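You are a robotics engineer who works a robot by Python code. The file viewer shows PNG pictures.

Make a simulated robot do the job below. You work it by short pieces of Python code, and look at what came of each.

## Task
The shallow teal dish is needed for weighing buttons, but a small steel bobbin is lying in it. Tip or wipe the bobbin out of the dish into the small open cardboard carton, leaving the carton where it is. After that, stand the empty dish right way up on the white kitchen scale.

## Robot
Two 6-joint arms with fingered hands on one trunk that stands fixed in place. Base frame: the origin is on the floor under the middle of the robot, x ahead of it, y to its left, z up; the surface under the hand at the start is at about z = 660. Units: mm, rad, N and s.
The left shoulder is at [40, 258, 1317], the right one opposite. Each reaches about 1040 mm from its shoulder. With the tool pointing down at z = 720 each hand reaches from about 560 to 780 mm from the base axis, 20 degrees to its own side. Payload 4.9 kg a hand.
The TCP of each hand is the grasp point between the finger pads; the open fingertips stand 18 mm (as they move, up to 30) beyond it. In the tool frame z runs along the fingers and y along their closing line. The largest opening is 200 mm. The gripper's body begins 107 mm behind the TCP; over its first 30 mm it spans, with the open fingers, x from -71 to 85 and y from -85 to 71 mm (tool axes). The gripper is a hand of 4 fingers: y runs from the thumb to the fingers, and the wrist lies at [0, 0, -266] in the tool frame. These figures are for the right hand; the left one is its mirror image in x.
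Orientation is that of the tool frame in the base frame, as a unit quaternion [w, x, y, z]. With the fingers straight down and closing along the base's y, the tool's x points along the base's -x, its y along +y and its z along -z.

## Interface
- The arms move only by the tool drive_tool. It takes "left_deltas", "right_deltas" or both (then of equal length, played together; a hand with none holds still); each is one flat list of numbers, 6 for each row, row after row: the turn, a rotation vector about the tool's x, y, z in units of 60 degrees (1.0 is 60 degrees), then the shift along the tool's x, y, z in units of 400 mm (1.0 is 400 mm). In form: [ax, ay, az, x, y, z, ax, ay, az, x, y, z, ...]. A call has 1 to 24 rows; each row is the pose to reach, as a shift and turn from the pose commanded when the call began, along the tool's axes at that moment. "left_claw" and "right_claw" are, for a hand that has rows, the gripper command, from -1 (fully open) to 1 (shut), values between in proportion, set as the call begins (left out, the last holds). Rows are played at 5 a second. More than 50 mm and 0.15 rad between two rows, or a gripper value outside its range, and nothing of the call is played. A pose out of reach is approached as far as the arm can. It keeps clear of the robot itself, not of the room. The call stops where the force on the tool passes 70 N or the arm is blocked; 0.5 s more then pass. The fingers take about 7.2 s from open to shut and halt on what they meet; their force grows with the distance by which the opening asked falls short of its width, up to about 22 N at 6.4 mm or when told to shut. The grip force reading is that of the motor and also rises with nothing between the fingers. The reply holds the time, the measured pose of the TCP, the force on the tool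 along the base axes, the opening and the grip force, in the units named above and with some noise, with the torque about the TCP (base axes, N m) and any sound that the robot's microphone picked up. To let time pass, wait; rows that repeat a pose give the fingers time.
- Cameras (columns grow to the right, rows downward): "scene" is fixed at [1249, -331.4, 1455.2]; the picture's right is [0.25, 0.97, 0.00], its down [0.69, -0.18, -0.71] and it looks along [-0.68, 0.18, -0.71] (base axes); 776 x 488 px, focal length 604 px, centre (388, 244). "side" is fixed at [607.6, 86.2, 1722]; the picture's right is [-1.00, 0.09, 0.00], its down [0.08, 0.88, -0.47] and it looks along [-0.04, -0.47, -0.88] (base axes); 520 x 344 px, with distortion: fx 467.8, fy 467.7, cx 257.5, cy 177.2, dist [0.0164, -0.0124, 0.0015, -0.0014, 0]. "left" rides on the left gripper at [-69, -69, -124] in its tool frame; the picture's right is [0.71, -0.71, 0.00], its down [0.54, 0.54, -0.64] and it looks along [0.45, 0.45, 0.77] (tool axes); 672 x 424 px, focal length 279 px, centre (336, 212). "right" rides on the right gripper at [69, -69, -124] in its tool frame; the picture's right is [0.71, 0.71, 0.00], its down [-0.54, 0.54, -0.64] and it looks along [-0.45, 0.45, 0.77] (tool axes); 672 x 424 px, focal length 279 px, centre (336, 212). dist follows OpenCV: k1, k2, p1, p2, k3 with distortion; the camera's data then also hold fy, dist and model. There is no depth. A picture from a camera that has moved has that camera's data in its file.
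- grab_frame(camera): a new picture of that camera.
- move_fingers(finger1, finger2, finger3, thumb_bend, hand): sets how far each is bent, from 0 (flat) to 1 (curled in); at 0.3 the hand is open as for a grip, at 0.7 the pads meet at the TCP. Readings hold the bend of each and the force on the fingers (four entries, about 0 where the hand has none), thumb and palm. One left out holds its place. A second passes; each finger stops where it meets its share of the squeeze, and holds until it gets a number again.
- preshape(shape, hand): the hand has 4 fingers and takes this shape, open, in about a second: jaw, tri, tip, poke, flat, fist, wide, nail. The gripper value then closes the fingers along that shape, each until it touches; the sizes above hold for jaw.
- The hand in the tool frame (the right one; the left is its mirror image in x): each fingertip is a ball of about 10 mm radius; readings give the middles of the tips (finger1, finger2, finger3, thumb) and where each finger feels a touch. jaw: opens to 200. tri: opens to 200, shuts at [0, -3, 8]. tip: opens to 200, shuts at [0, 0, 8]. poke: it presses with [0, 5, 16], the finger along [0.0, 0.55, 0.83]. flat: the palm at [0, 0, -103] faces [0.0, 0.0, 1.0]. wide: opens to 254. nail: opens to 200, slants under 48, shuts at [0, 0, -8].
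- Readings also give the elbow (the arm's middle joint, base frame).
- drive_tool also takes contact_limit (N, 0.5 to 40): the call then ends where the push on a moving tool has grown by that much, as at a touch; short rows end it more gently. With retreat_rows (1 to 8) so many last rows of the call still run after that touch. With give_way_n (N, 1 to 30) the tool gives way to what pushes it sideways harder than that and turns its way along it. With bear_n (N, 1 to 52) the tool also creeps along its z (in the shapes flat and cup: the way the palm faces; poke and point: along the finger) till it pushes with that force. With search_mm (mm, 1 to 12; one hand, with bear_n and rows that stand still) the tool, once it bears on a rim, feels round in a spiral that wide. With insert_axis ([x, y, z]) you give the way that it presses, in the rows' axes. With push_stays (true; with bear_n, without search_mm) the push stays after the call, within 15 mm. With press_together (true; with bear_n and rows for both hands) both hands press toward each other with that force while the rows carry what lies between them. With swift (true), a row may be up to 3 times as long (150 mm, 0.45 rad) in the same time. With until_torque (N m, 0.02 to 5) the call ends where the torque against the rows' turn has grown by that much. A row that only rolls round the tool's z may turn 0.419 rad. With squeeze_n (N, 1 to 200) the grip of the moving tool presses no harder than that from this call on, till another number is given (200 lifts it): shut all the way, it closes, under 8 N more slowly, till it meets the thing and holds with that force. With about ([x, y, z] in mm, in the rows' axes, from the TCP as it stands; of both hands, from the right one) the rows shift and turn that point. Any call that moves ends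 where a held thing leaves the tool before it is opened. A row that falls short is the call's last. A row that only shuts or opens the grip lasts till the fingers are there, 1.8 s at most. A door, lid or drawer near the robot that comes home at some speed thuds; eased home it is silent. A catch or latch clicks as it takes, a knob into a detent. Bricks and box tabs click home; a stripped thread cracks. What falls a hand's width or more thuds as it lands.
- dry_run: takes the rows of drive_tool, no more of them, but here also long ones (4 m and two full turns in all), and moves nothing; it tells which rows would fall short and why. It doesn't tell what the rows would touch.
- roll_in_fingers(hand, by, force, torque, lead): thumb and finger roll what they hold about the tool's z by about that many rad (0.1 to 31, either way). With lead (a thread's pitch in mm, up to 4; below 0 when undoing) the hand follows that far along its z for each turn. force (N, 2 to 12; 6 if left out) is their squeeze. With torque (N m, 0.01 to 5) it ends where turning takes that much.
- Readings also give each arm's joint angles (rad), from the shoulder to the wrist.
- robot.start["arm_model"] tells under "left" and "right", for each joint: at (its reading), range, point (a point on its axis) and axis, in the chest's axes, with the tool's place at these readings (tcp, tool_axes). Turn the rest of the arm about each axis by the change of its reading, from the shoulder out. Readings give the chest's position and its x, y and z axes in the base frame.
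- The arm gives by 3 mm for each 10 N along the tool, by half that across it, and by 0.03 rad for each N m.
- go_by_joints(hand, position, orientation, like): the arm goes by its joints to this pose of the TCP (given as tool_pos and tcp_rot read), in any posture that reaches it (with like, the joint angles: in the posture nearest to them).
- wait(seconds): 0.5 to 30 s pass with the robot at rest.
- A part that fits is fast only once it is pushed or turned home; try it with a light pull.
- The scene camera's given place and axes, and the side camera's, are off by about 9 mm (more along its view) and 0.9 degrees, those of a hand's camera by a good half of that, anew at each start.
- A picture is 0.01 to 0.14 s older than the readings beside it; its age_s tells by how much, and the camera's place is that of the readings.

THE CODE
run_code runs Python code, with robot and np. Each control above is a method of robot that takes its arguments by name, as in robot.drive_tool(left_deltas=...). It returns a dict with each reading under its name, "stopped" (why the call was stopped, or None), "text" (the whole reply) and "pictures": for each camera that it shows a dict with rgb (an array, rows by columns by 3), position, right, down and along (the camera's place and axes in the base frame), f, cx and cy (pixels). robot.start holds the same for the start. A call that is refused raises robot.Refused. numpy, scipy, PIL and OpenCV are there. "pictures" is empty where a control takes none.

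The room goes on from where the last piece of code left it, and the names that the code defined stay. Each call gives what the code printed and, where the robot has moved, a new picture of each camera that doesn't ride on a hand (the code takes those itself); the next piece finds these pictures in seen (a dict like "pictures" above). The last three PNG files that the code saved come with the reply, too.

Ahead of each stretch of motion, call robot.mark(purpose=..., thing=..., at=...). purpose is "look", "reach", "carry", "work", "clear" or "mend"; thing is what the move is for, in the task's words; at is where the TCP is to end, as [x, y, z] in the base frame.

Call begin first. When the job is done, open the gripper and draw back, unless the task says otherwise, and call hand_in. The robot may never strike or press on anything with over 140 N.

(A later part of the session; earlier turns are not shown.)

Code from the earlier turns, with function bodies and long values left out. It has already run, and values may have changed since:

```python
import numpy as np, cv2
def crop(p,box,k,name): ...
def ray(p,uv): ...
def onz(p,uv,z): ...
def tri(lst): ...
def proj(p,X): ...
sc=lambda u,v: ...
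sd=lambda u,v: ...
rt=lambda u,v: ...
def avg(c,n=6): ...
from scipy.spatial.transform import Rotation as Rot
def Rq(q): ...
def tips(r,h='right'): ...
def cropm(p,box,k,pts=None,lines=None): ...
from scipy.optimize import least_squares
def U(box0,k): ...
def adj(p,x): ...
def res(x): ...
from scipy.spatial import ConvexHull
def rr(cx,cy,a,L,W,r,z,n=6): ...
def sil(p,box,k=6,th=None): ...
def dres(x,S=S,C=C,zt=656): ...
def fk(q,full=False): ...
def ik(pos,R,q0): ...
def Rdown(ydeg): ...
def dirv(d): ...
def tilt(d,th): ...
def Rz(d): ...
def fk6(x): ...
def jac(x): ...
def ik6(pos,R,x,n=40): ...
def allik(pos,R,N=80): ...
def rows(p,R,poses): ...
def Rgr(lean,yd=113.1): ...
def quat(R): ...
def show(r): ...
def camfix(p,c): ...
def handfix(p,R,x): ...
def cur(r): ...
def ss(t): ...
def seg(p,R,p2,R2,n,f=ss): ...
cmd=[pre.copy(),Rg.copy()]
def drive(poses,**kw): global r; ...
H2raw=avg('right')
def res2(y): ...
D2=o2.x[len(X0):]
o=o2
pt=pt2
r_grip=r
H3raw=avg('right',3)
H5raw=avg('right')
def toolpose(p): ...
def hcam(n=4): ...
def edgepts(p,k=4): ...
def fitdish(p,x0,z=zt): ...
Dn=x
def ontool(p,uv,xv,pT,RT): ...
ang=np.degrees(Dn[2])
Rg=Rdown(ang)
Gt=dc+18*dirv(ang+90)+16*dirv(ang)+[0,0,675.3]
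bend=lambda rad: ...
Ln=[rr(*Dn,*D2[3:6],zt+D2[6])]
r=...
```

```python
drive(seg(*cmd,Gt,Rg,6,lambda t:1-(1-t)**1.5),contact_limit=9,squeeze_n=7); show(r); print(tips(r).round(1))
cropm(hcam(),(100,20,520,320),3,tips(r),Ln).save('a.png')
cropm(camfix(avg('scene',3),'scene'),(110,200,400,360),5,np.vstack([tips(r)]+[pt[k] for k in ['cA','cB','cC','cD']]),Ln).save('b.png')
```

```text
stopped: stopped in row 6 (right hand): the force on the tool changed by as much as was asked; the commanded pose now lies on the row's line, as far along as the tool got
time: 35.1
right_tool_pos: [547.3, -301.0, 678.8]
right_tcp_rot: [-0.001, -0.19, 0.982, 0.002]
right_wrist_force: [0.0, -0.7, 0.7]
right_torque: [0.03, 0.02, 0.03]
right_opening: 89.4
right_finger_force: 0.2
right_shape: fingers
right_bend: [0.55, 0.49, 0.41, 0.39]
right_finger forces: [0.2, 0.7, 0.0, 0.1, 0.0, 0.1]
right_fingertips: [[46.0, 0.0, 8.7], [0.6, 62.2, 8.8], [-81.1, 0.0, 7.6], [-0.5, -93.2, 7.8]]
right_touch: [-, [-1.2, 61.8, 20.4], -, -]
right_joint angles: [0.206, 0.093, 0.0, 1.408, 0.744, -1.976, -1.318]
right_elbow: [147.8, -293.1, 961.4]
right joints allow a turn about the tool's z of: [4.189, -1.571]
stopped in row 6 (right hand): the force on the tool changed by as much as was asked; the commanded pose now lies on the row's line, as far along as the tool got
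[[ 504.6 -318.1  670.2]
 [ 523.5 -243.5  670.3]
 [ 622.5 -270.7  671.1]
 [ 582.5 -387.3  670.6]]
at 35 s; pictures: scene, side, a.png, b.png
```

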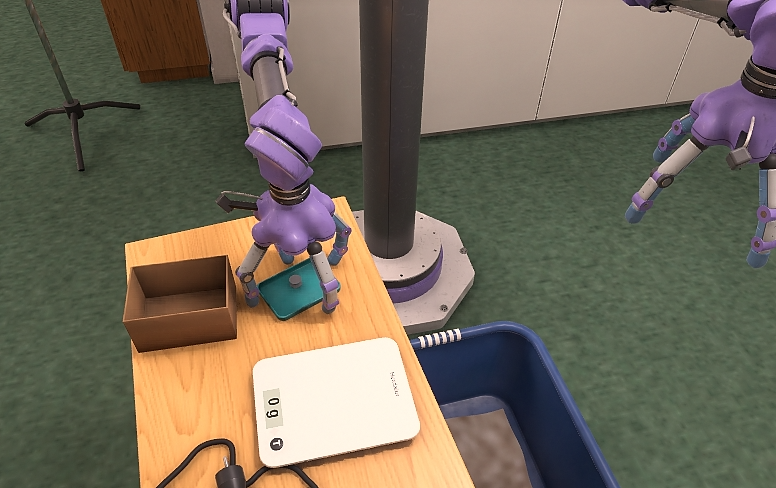

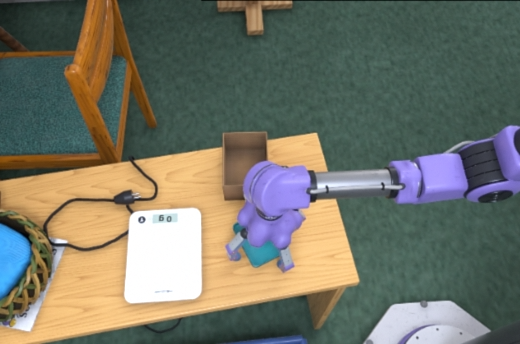

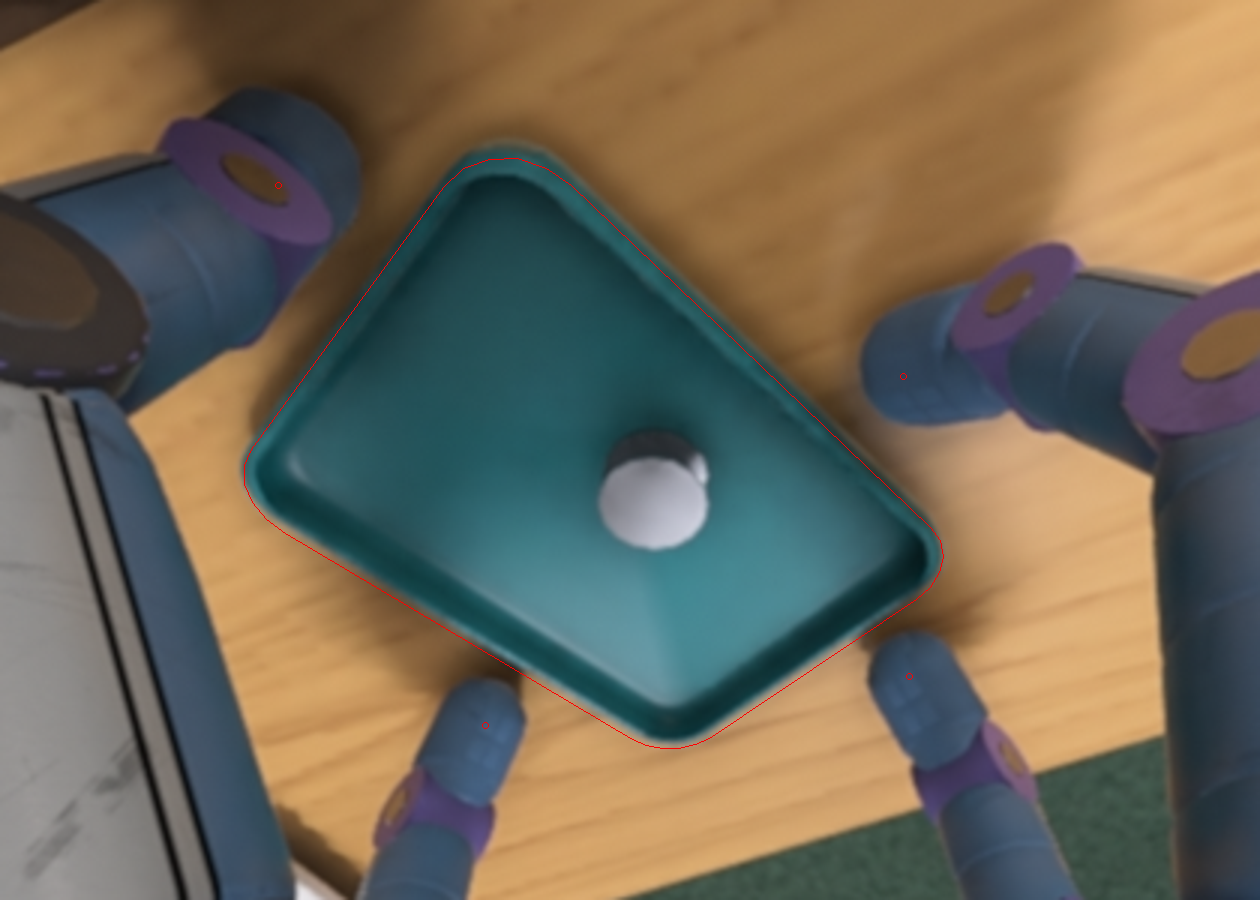

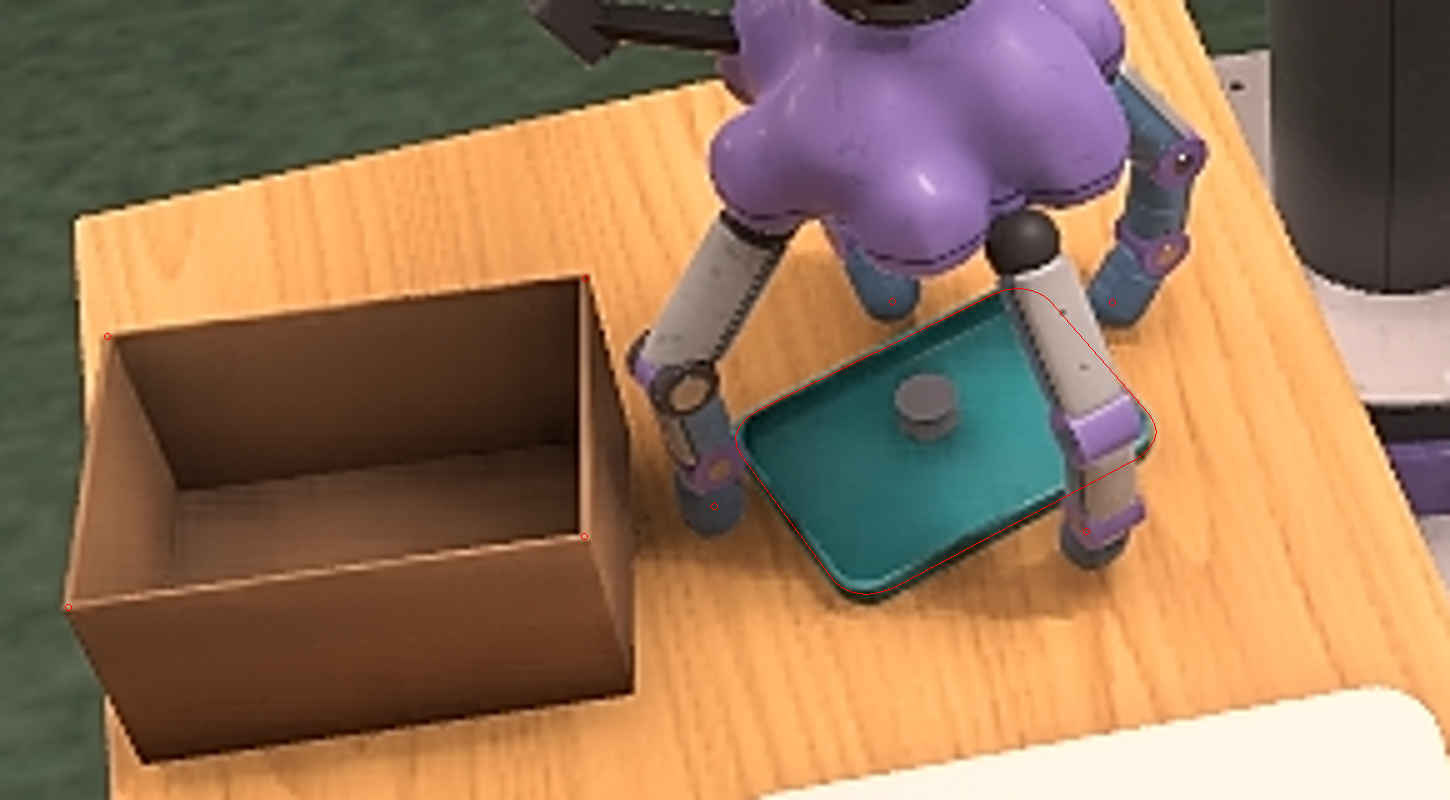

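```python
cmd[:]=[np.r_[Gt[:2],678.8],Rg]
def fing(r): print(r['time'],'pos',r['right_tool_pos'],'F',r.get('right_mean force',r['right_wrist_force']),'\n  bend',r['right_bend'],'ff',r['right_finger forces'],'grip',r['right_finger_force'],'\n  tips',r['right_fingertips'],'\n  touch',r.get('right_touch'))
drive([(np.r_[Gt[:2],677.8],Rg)],squeeze_n=8); fing(r)
r=robot.move_fingers(finger1=0.615,finger2=0.552,finger3=0.48,thumb_bend=0.43,hand='right'); fing(r)
r=robot.wait(seconds=1.0); fing(r)
cropm(hcam(2),(100,20,520,320),3,tips(r),Ln).save('a.png')
```

```text
35.7 pos [546.3, -300.6, 678.7] F [0.3, 0.6, 2.8] 
  bend [0.55, 0.49, 0.41, 0.39] ff [0.8, 1.5, 0.4, 0.0, 0.1, 0.0] grip 0.9 
  tips [[46.0, 0.0, 8.7], [0.6, 62.2, 8.8], [-81.1, 0.0, 7.6], [-0.5, -93.2, 7.8]] 
  touch [[46.8, -4.5, 18.8], [1.3, 62.1, 20.4], [-84.6, -5.2, 19.2], None]
36.7 pos [546.2, -301.1, 679.5] F [-0.88, 0.1, 4.48] 
  bend [0.55, 0.5, 0.43, 0.44] ff [3.1, 2.6, 0.0, 0.0, 1.0, 0.1] grip 3.1 
  tips [[45.8, 0.4, 9.5], [-0.3, 60.3, 8.2], [-75.8, -0.8, 8.5], [0.3, -78.1, 7.9]] 
  touch [[45.0, -2.9, 19.5], [-1.1, 56.6, 17.5], None, [-0.1, -68.8, 8.1]]
37.7 pos [546.3, -301.2, 679.6] F [-0.82, -0.45, 4.42] 
  bend [0.55, 0.5, 0.43, 0.43] ff [2.9, 3.0, 0.0, 0.1, 1.3, 0.0] grip 2.9 
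  tips [[45.8, 0.4, 9.5], [-0.3, 60.3, 8.2], [-75.8, -0.8, 8.5], [-0.5, -76.8, 7.9]] 
  touch [[45.3, -3.1, 19.8], [-1.3, 57.2, 16.0], None, [0.1, -67.9, 7.1]]
at 38 s; pictures: scene, side, a.png
```

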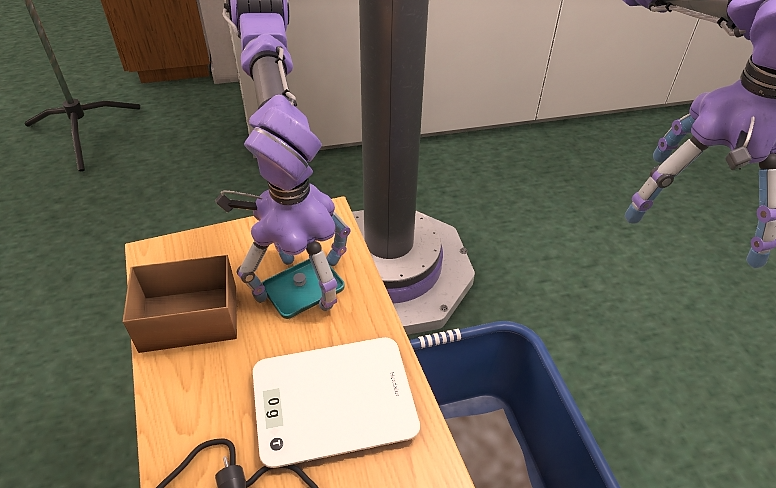

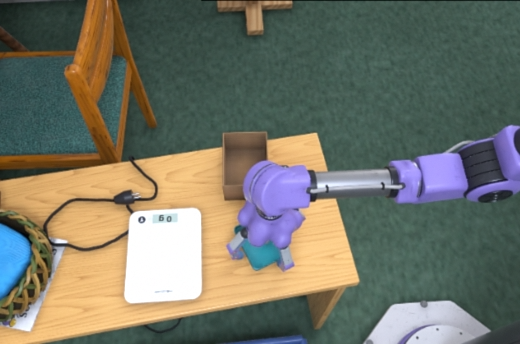

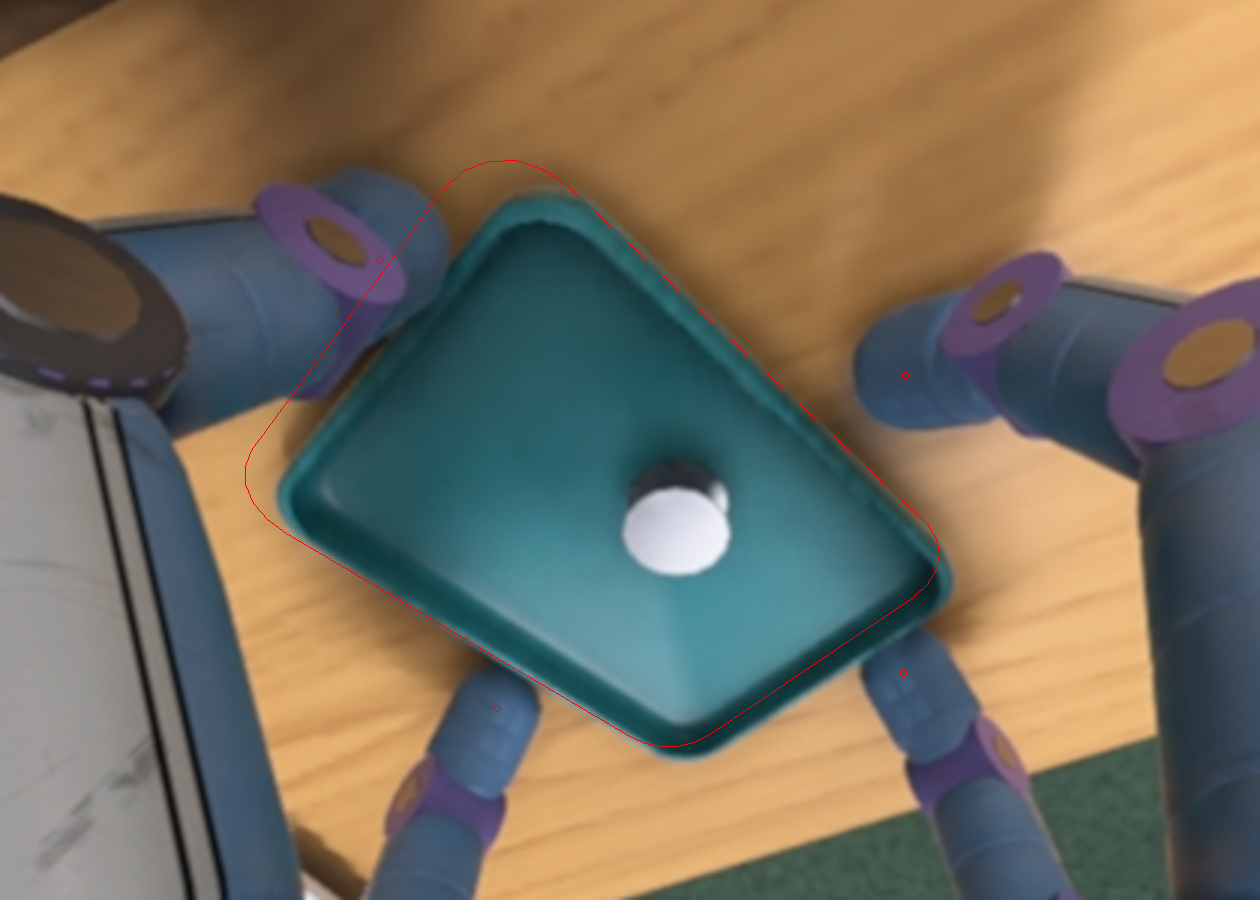

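```python
Rg2=tilt(ang+90,-0.6)@Rg
drive([(np.r_[Gt[:2],679.0],Rg2)],squeeze_n=15); fing(r)
r=robot.move_fingers(finger1=0.615,finger3=0.47,hand='right'); fing(r)
r=robot.wait(seconds=0.8); fing(r)
cropm(hcam(2),(100,20,520,320),3,tips(r),Ln).save('a.png')
```

```text
38.4 pos [546.2, -301.2, 679.9] F [-0.4, 0.9, 1.4] 
  bend [0.56, 0.5, 0.43, 0.43] ff [0.0, 1.8, 0.1, 0.0, 0.4, 0.1] grip 1.7 
  tips [[44.8, 0.2, 9.8], [-0.3, 60.3, 8.2], [-75.8, -0.8, 8.5], [0.4, -77.9, 8.3]] 
  touch [None, [-2.8, 58.3, 17.0], None, [-0.1, -70.1, 8.2]]
39.7 pos [544.7, -301.6, 681.9] F [-1.39, -0.06, 3.94] 
  bend [0.57, 0.5, 0.47, 0.43] ff [4.9, 1.1, 0.1, 0.0, 1.4, 0.1] grip 4.1 
  tips [[41.0, -0.2, 11.5], [1.0, 59.1, 9.2], [-66.7, -0.4, 8.0], [0.4, -77.9, 8.3]] 
  touch [[38.6, 0.1, 19.9], [1.5, 50.4, 8.3], None, [0.1, -69.1, 10.4]]
40.5 pos [544.9, -301.8, 682.0] F [-1.35, -0.64, 5.01] 
  bend [0.57, 0.5, 0.47, 0.45] ff [5.0, 1.7, 0.0, 0.1, 2.8, 0.0] grip 4.9 
  tips [[41.0, -0.2, 11.5], [-0.1, 59.7, 8.2], [-68.1, -0.7, 8.3], [-0.2, -76.6, 10.1]] 
  touch [[37.6, 1.6, 19.8], [1.1, 51.2, 9.7], None, [-0.4, -69.0, 10.2]]
at 40 s; pictures: scene, side, a.png
```

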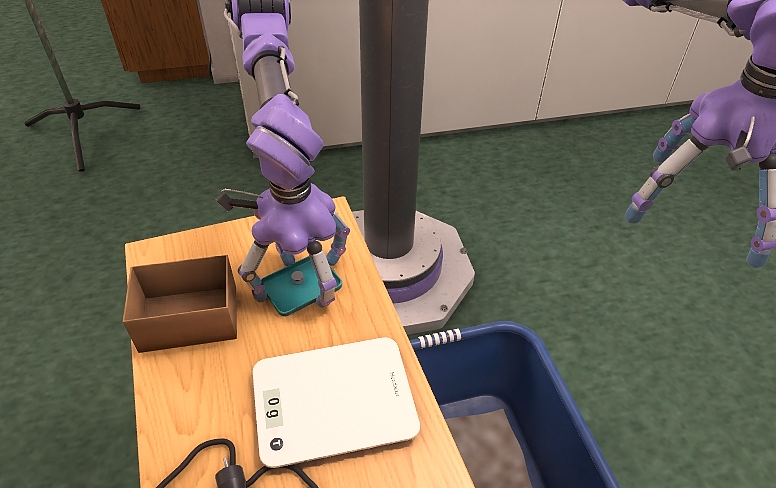

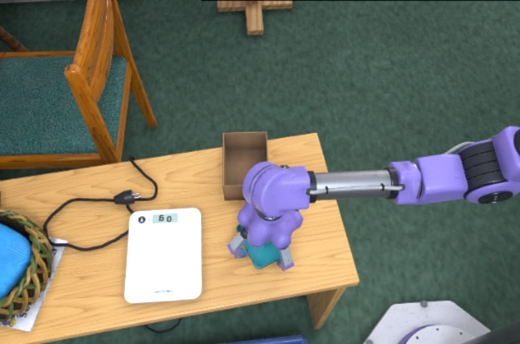

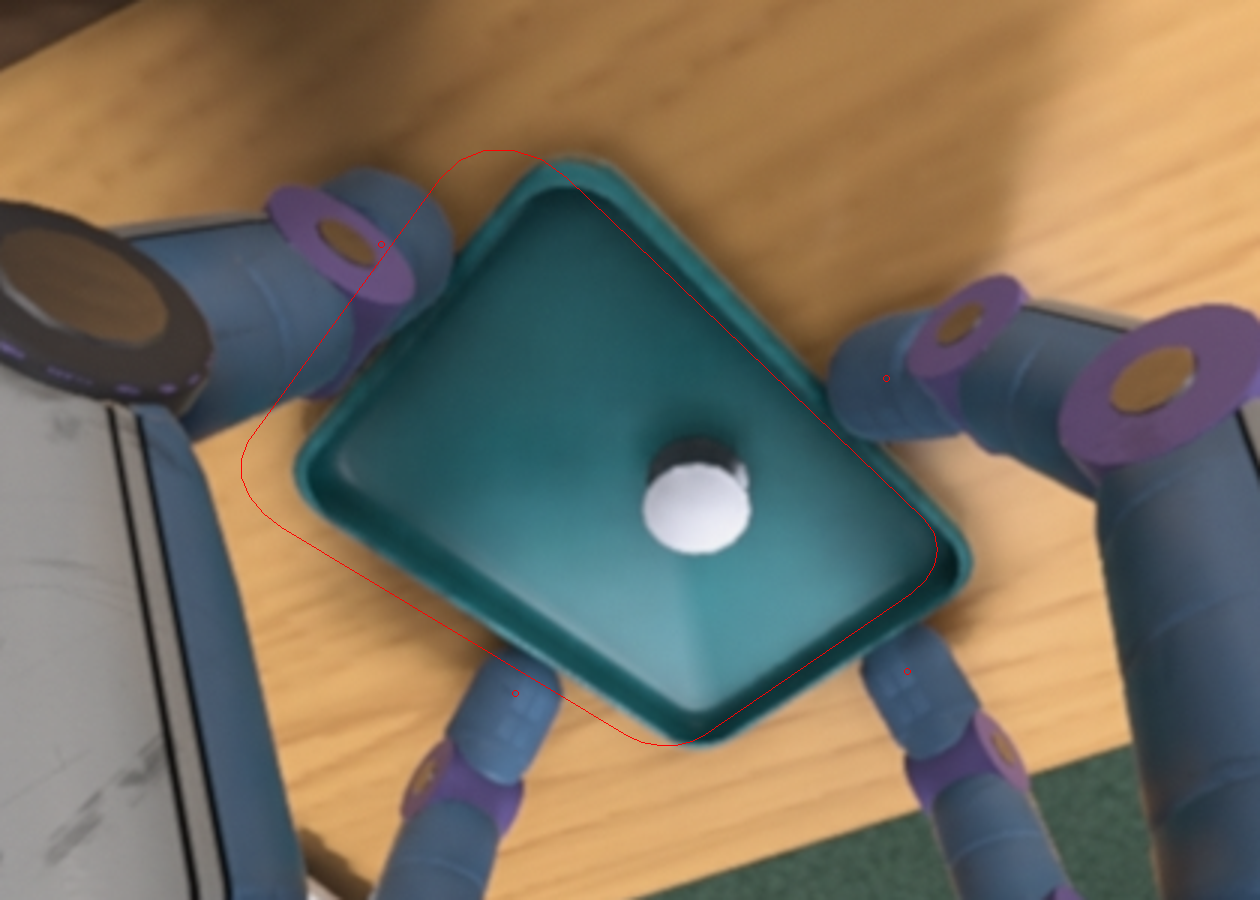

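```python
DM=np.vstack([rr(0,0,0,*D2[3:6],0),rr(0,0,0,D2[3]-2*D2[7],D2[4]-2*D2[7],D2[5]-D2[7],-D2[6])]); nrim=len(DM)//2
def dishw(x): return DM@Rot.from_rotvec(x[3:]).as_matrix().T+x[:3]
def fit6(views,x0):
    Es=[edgepts(p) if E is None else E for p,E in views]
    def f(x):
        out=[]
        for (p,_),E in zip(views,Es):
            e=ConvexHull(proj(p,dishw(x))).equations; out+=list((E@e[:,:2].T+e[:,2]).max(1))
        return np.array(out)
    s_=least_squares(f,x0,x_scale=[1,1,1,.01,.01,.01],loss='cauchy',f_scale=3)
    s_=least_squares(f,s_.x,x_scale=[1,1,1,.01,.01,.01],loss='cauchy',f_scale=.6)
    return s_.x,np.median(np.abs(s_.fun))
pc=handfix(H5raw,toolpose(H5raw)[1],o.x[12:18]); x,e=fit6([(pc,None)],np.r_[Dn[:2],668.7,0,0,Dn[2]]); print('ref',x[:3].round(1),Rot.from_rotvec(x[3:]).as_euler('xyz',degrees=True).round(1),e)
pc=handfix(H2raw,toolpose(H2raw)[1],o.x[12:18]); x,e=fit6([(pc,None)],np.r_[D2[:2],668.7,0,0,D2[2]]); print('ref2',x[:3].round(1),Rot.from_rotvec(x[3:]).as_euler('xyz',degrees=True).round(1),e)
pc=handfix(H3raw,toolpose(H3raw)[1],o.x[12:18]); x,e=fit6([(pc,None)],np.r_[565,-300,668.7,0,0,D2[2]]); print('grip1',x[:3].round(1),Rot.from_rotvec(x[3:]).as_euler('xyz',degrees=True).round(1),e)
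pp,RR=toolpose(H3raw); print(((pp+np.array(r_grip['right_fingertips'])@RR.T-x[:3])@Rot.from_rotvec(x[3:]).as_matrix()).round(1))
H6raw=avg('right'); H6=handfix(H6raw,toolpose(H6raw)[1],o.x[12:18])
x,e=fit6([(H6,None)],np.r_[560,-304,668.7,0,0,Dn[2]]); print('now',x[:3].round(1),Rot.from_rotvec(x[3:]).as_euler('xyz',degrees=True).round(1),e)
pp,RR=toolpose(H6raw); print(pp,((pp+np.array(r['right_fingertips'])@RR.T-x[:3])@Rot.from_rotvec(x[3:]).as_matrix()).round(1))
cropm(H6,(100,20,520,320),3,tips(r),[dishw(x)[:nrim]]).save('a.png')
cropm(camfix(avg('scene',4),'scene'),(230,230,370,330),9,tips(r),[dishw(x)[:nrim]]).save('b.png')
```

```text
ref [ 568.2 -308.9  669. ] [  0.   -0.  111.8] 0.16902204699200407
ref2 [ 566.7 -305.6  669.2] [ -0.1   0.1 112.7] 0.21455781727995316
grip1 [ 564.8 -300.2  669.8] [ -0.1   0.1 112.3] 0.19635932017138202
[[  -6.2  140.6   -1.2]
 [  66.6    1.5    2.3]
 [  -4.3 -133.1   37.7]
 [ -66.6    1.     2.4]]
now [ 560.9 -303.2  667.2] [  0.1  -0.4 110.2] 0.26894719837653724
[ 546.10612849 -299.65811098  680.4801151 ] [[  6.9  53.7   2.1]
 [ 68.1  14.5   4.3]
 [  9.8 -55.4   4.3]
 [-68.1  10.2   4.1]]
at 40 s; pictures: a.png, b.png
```

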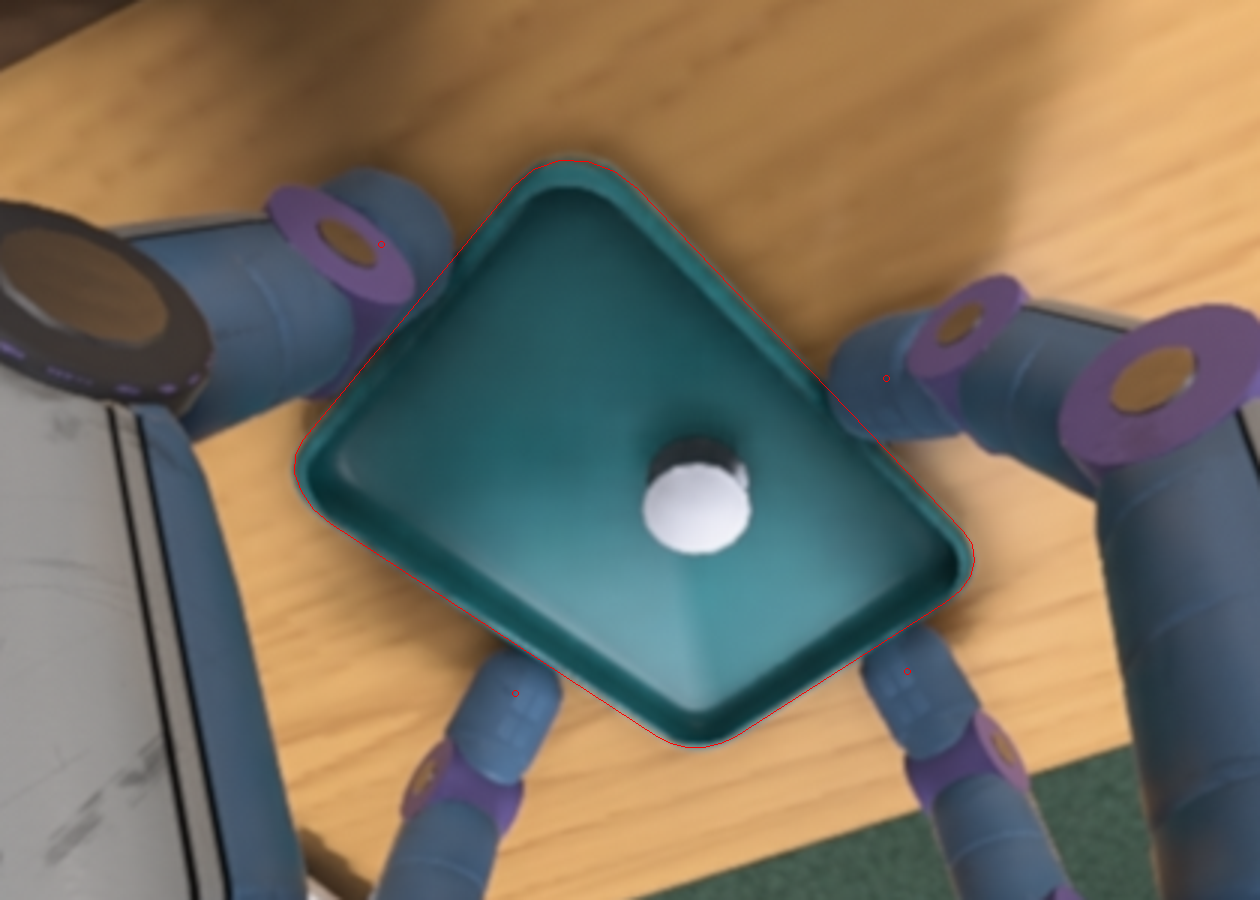

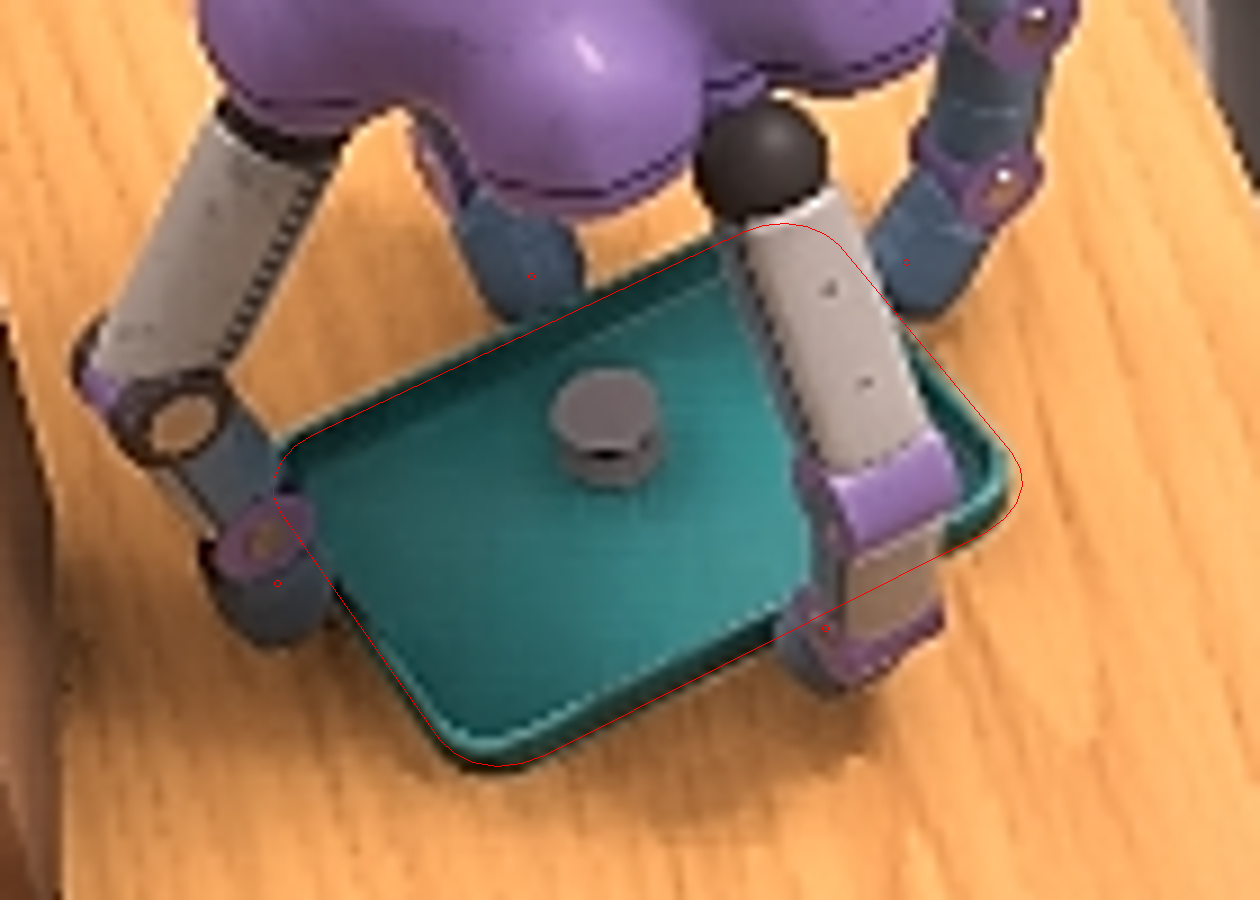

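```python
r=robot.move_fingers(finger1=0.562,finger2=0.495,thumb_bend=0.42,hand='right'); fing(r); print(r['right_tcp_rot'],tips(r).round(1))
```

```text
41.5 pos [545.1, -301.8, 682.2] F [-0.85, -0.63, 4.42] 
  bend [0.57, 0.49, 0.47, 0.42] ff [6.0, 0.1, 0.1, 0.0, 0.1, 0.1] grip 3.3 
  tips [[41.0, -0.2, 11.5], [-0.2, 63.3, 7.9], [-68.1, -0.7, 8.3], [0.5, -85.3, 9.4]] 
  touch [[39.7, 2.0, 22.1], None, None, None]
[-0.007, -0.19, 0.982, -0.003] [[ 507.  -317.4  671.3]
 [ 521.6 -243.1  674.1]
 [ 608.4 -277.1  672.9]
 [ 576.3 -381.2  673.1]]
at 42 s; pictures: scene, side
```

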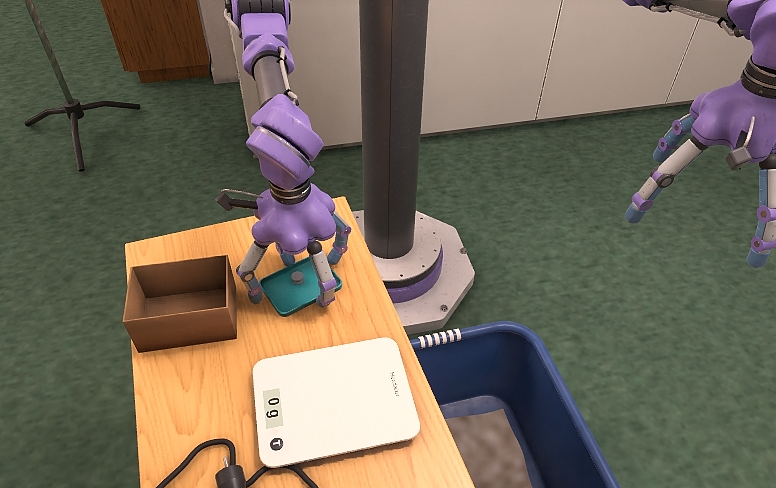

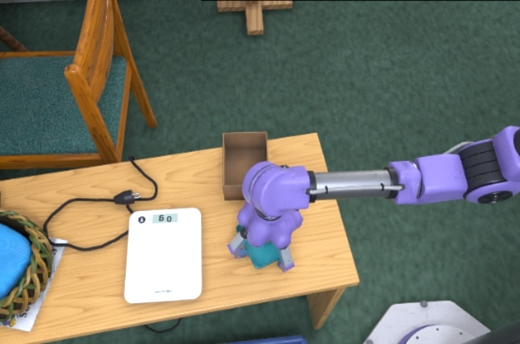

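```python
r=robot.move_fingers(finger1=0.535,hand='right'); fing(r); print(r['right_tcp_rot'],tips(r).round(1))
```

```text
42.5 pos [547.3, -301.2, 680.9] F [0.49, -0.08, 3.63] 
  bend [0.55, 0.49, 0.47, 0.42] ff [3.8, 0.1, 0.0, 0.1, 0.1, 0.0] grip 1.9 
  tips [[46.8, 0.1, 10.1], [-0.2, 63.3, 7.9], [-68.1, -0.7, 8.3], [0.5, -85.3, 9.4]] 
  touch [[47.3, -0.3, 21.7], None, None, None]
[-0.005, -0.188, 0.982, -0.003] [[ 503.7 -318.5  671.3]
 [ 524.  -242.4  672.7]
 [ 610.8 -276.8  671.9]
 [ 578.3 -380.7  671.8]]
at 43 s; pictures: scene, side
```

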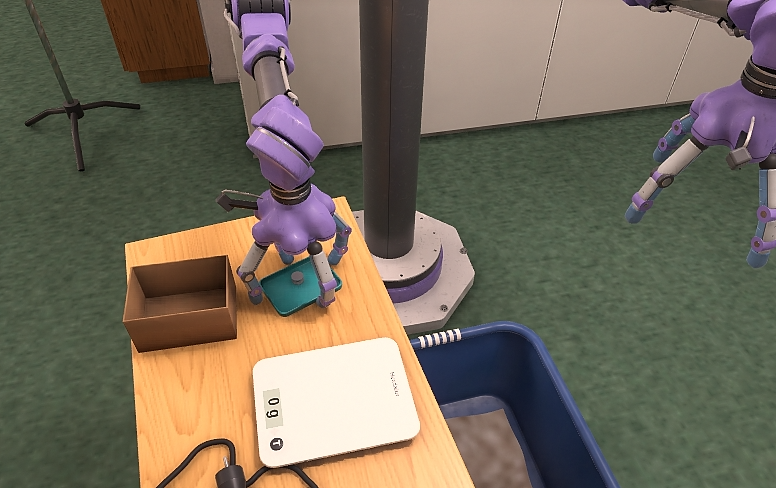

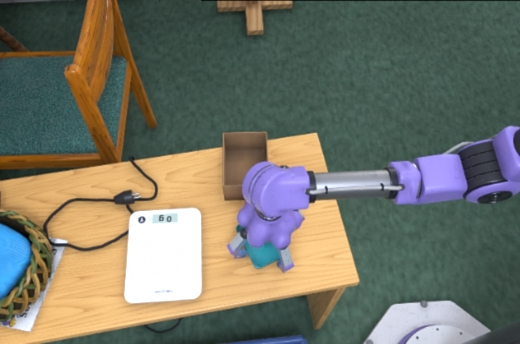

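```python
Rg3=tilt(ang+90,-0.4)@Rg
drive([(np.r_[Gt[:2],680.0],Rg3)]*2,squeeze_n=10); fing(r); print(tips(r).round(1))
def rel(r,x0=None):
    raw=avg('right',2); pp,RR=toolpose(raw); H=handfix(raw,RR,o.x[12:18])
    global xt
    if x0 is None: x0=np.r_[pp+RR@xt[0],Rot.from_matrix(RR@xt[1]).as_rotvec()]
    x,e=fit6([(H,None)],x0); Rd=Rot.from_rotvec(x[3:]).as_matrix()
    xt=(RR.T@(x[:3]-pp),RR.T@Rd)
    print('dish in tool',xt[0].round(1),'normal',xt[1][:,2].round(3),'long',xt[1][:,0].round(3),'err',round(e,2),'world',x[:3].round(1))
    print(((np.array(r['right_fingertips'])-xt[0])@xt[1]).round(1))
    cropm(H,(100,20,520,320),3,None,[dishw(x)[:nrim]]).save('a.png'); return H
rel(r,x);
```

```text
43.4 pos [545.6, -299.8, 681.8] F [-2.2, 0.4, 4.6] 
  bend [0.54, 0.49, 0.47, 0.42] ff [4.9, 0.0, 0.2, 0.0, 0.1, 0.0] grip 2.0 
  tips [[46.6, 0.5, 11.3], [-0.2, 63.3, 7.9], [-68.1, -0.7, 8.3], [0.5, -85.3, 9.4]] 
  touch [[46.7, 0.1, 23.5], None, None, None]
[[ 502.  -316.7  671.2]
 [ 522.2 -241.   673.8]
 [ 609.  -275.2  672.5]
 [ 576.7 -379.3  672.5]]
dish in tool [-13.3  -9.8  13.7] normal [ 0.008 -0.009 -1.   ] long [-0.032  0.999 -0.009] err 0.23 world [ 560.9 -305.   669.3]
[[  8.4  60.2   2.8]
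 [ 72.7  15.4   5.2]
 [ 10.9 -54.5   4.9]
 [-75.8  11.3   5.1]]
at 43 s; pictures: scene, side, a.png
```

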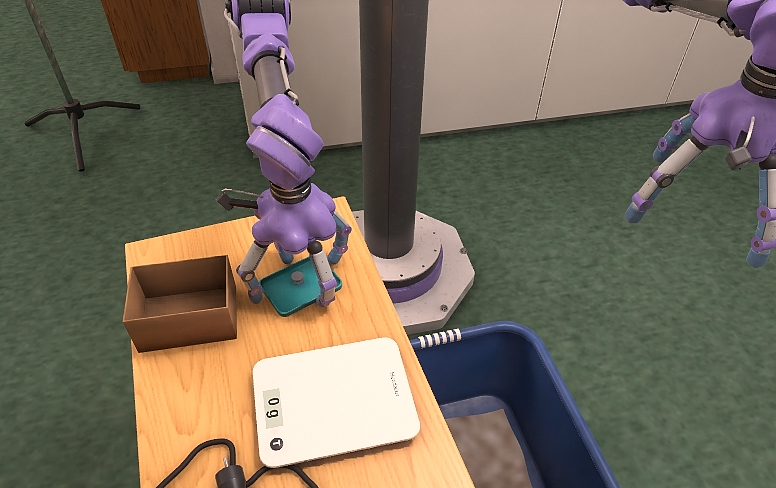

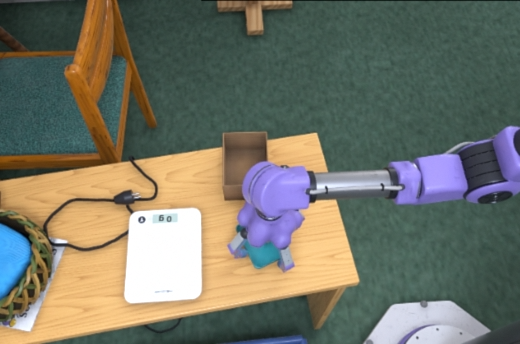

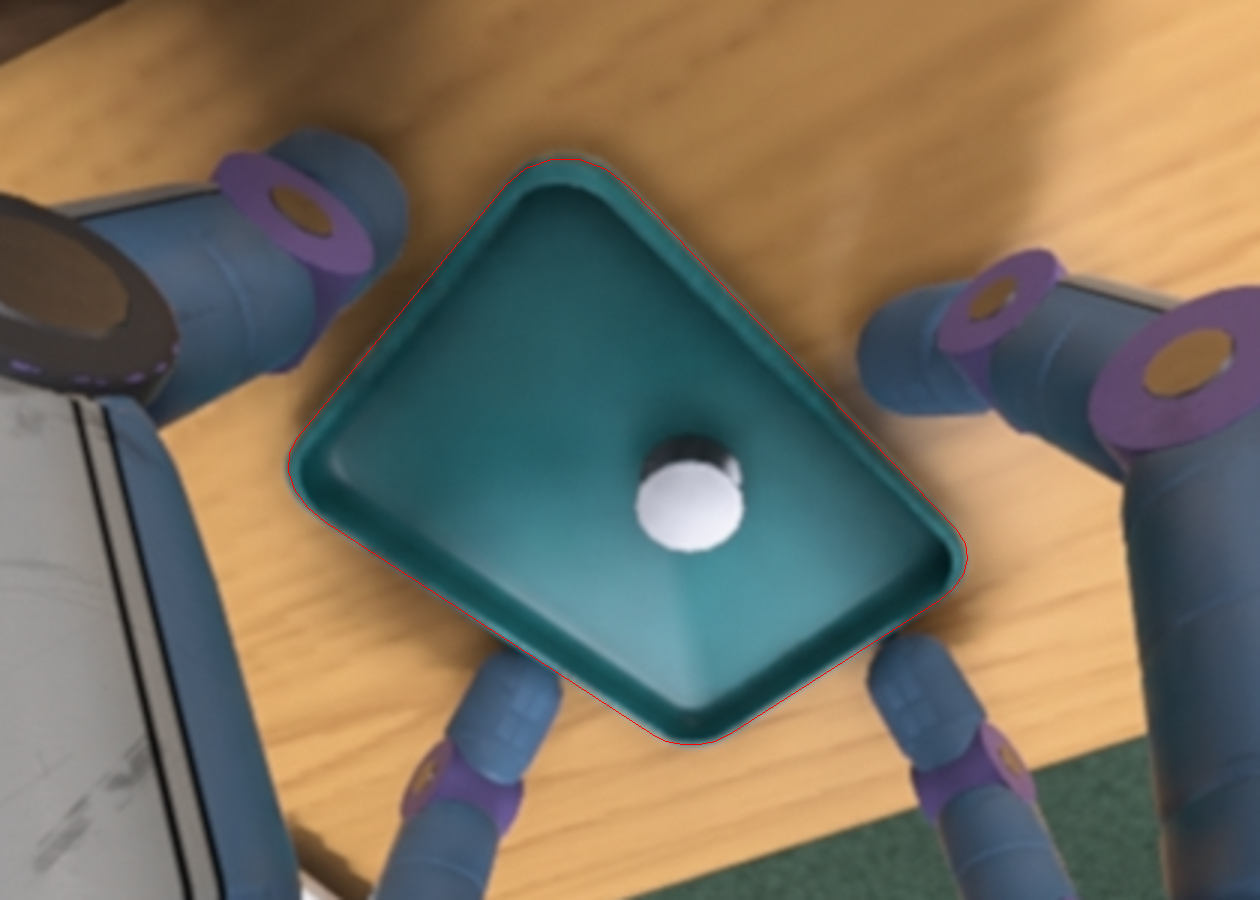

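```python
drive([(np.r_[Gt[:2],684.0],Rg),(np.r_[Gt[:2],687.5],Rg)]); fing(r)
r=robot.move_fingers(finger1=0.572,finger2=0.505,thumb_bend=0.43,hand='right'); fing(r); print(tips(r).round(1))
rel(r);
```

```text
44.3 pos [545.9, -301.9, 687.8] F [0.3, 0.1, 0.1] 
  bend [0.53, 0.49, 0.47, 0.43] ff [0.1, 0.0, 0.0, 0.0, 0.0, 0.0] grip 0.0 
  tips [[52.4, 0.3, 9.8], [-0.2, 63.3, 7.9], [-68.1, -0.7, 8.3], [-0.5, -80.8, 9.5]] 
  touch None
45.2 pos [546.0, -301.9, 687.8] F [0.02, -0.23, 0.2] 
  bend [0.57, 0.5, 0.47, 0.43] ff [0.0, 0.1, 0.0, 0.0, 0.0, 0.0] grip 0.1 
  tips [[43.1, 0.0, 8.0], [0.3, 59.7, 8.3], [-68.1, -0.7, 8.3], [-0.4, -77.5, 7.8]] 
  touch None
[[ 506.  -317.9  679.9]
 [ 523.5 -246.6  679.6]
 [ 609.5 -277.3  679.4]
 [ 575.1 -373.7  679.8]]
dish in tool [-12.2  -9.4  19.7] normal [-0.003 -0.003 -1.   ] long [-0.031  1.    -0.003] err 0.23 world [ 561.  -304.2  668. ]
[[  7.7  55.6  11.5]
 [ 68.7  14.7  11.2]
 [ 10.4 -55.5  11.6]
 [-68.4   9.8  12.1]]
at 45 s; pictures: scene, side, a.png
```

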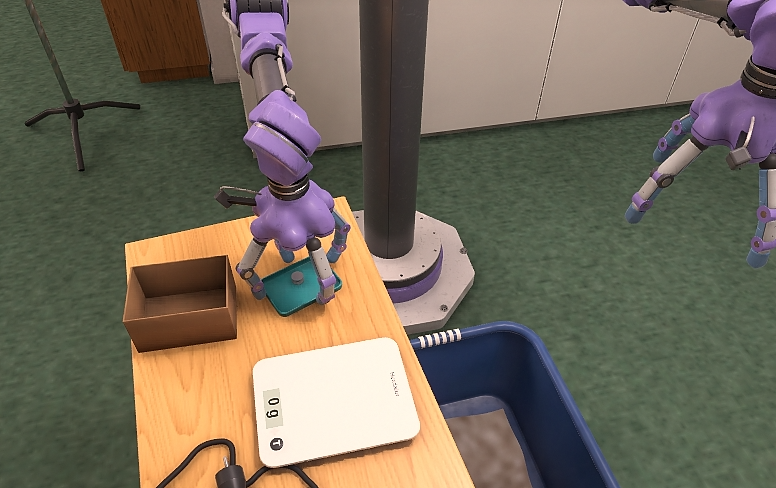

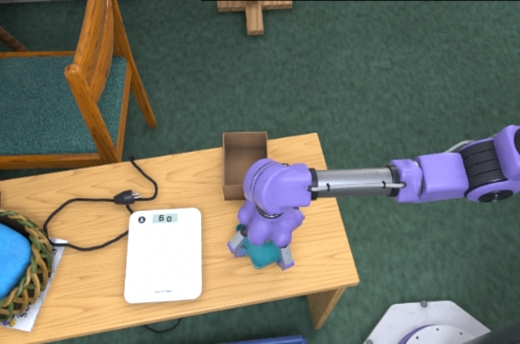

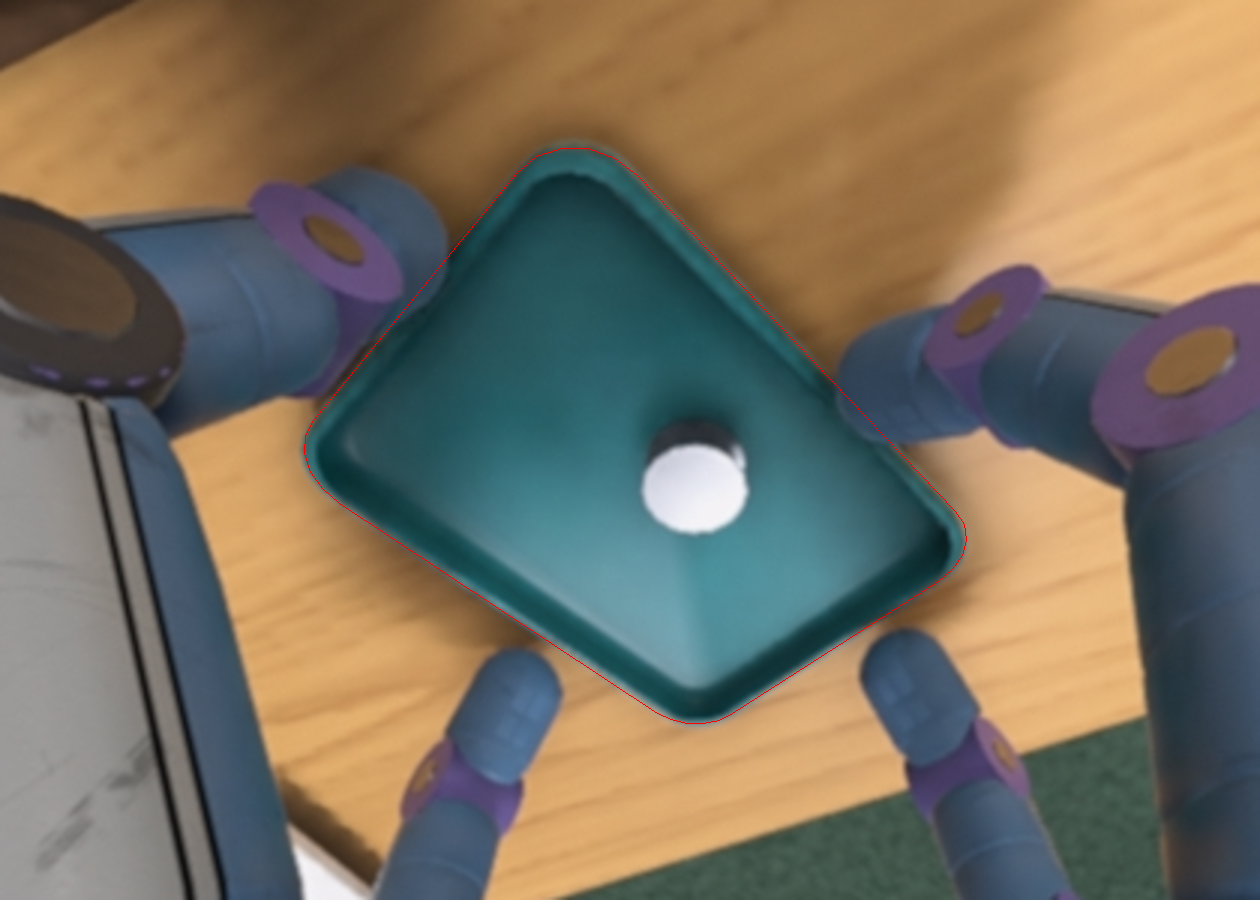

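```python
drive(seg(*cmd,np.r_[Gt[:2]+[-0.2,-0.6],678.8],Rg,4,lambda t:1-(1-t)**1.6)); fing(r); print(tips(r).round(1))
rel(r);
```

```text
46.5 pos [546.4, -301.7, 680.5] F [-0.1, -0.7, 0.8] 
  bend [0.57, 0.5, 0.47, 0.43] ff [0.3, 0.8, 0.0, 0.0, 1.3, 0.0] grip 1.2 
  tips [[43.1, 0.0, 8.0], [0.2, 59.5, 8.1], [-68.1, -0.7, 8.3], [-0.4, -77.1, 8.2]] 
  touch [[32.5, -0.3, 8.3], [2.0, 51.9, 7.8], None, [0.0, -67.8, 9.0]]
[[ 506.4 -317.7  672.5]
 [ 524.1 -246.5  672.4]
 [ 609.9 -277.1  672.2]
 [ 575.4 -373.1  672.3]]
dish in tool [-12.   -8.6  11.4] normal [-0.006 -0.004 -1.   ] long [-0.026  1.    -0.004] err 0.26 world [ 560.6 -305.   668.5]
[[  7.2  55.3   3. ]
 [ 67.8  14.    2.9]
 [  9.3 -55.9   3.4]
 [-68.8   9.8   3.4]]
at 46 s; pictures: scene, side, a.png
```

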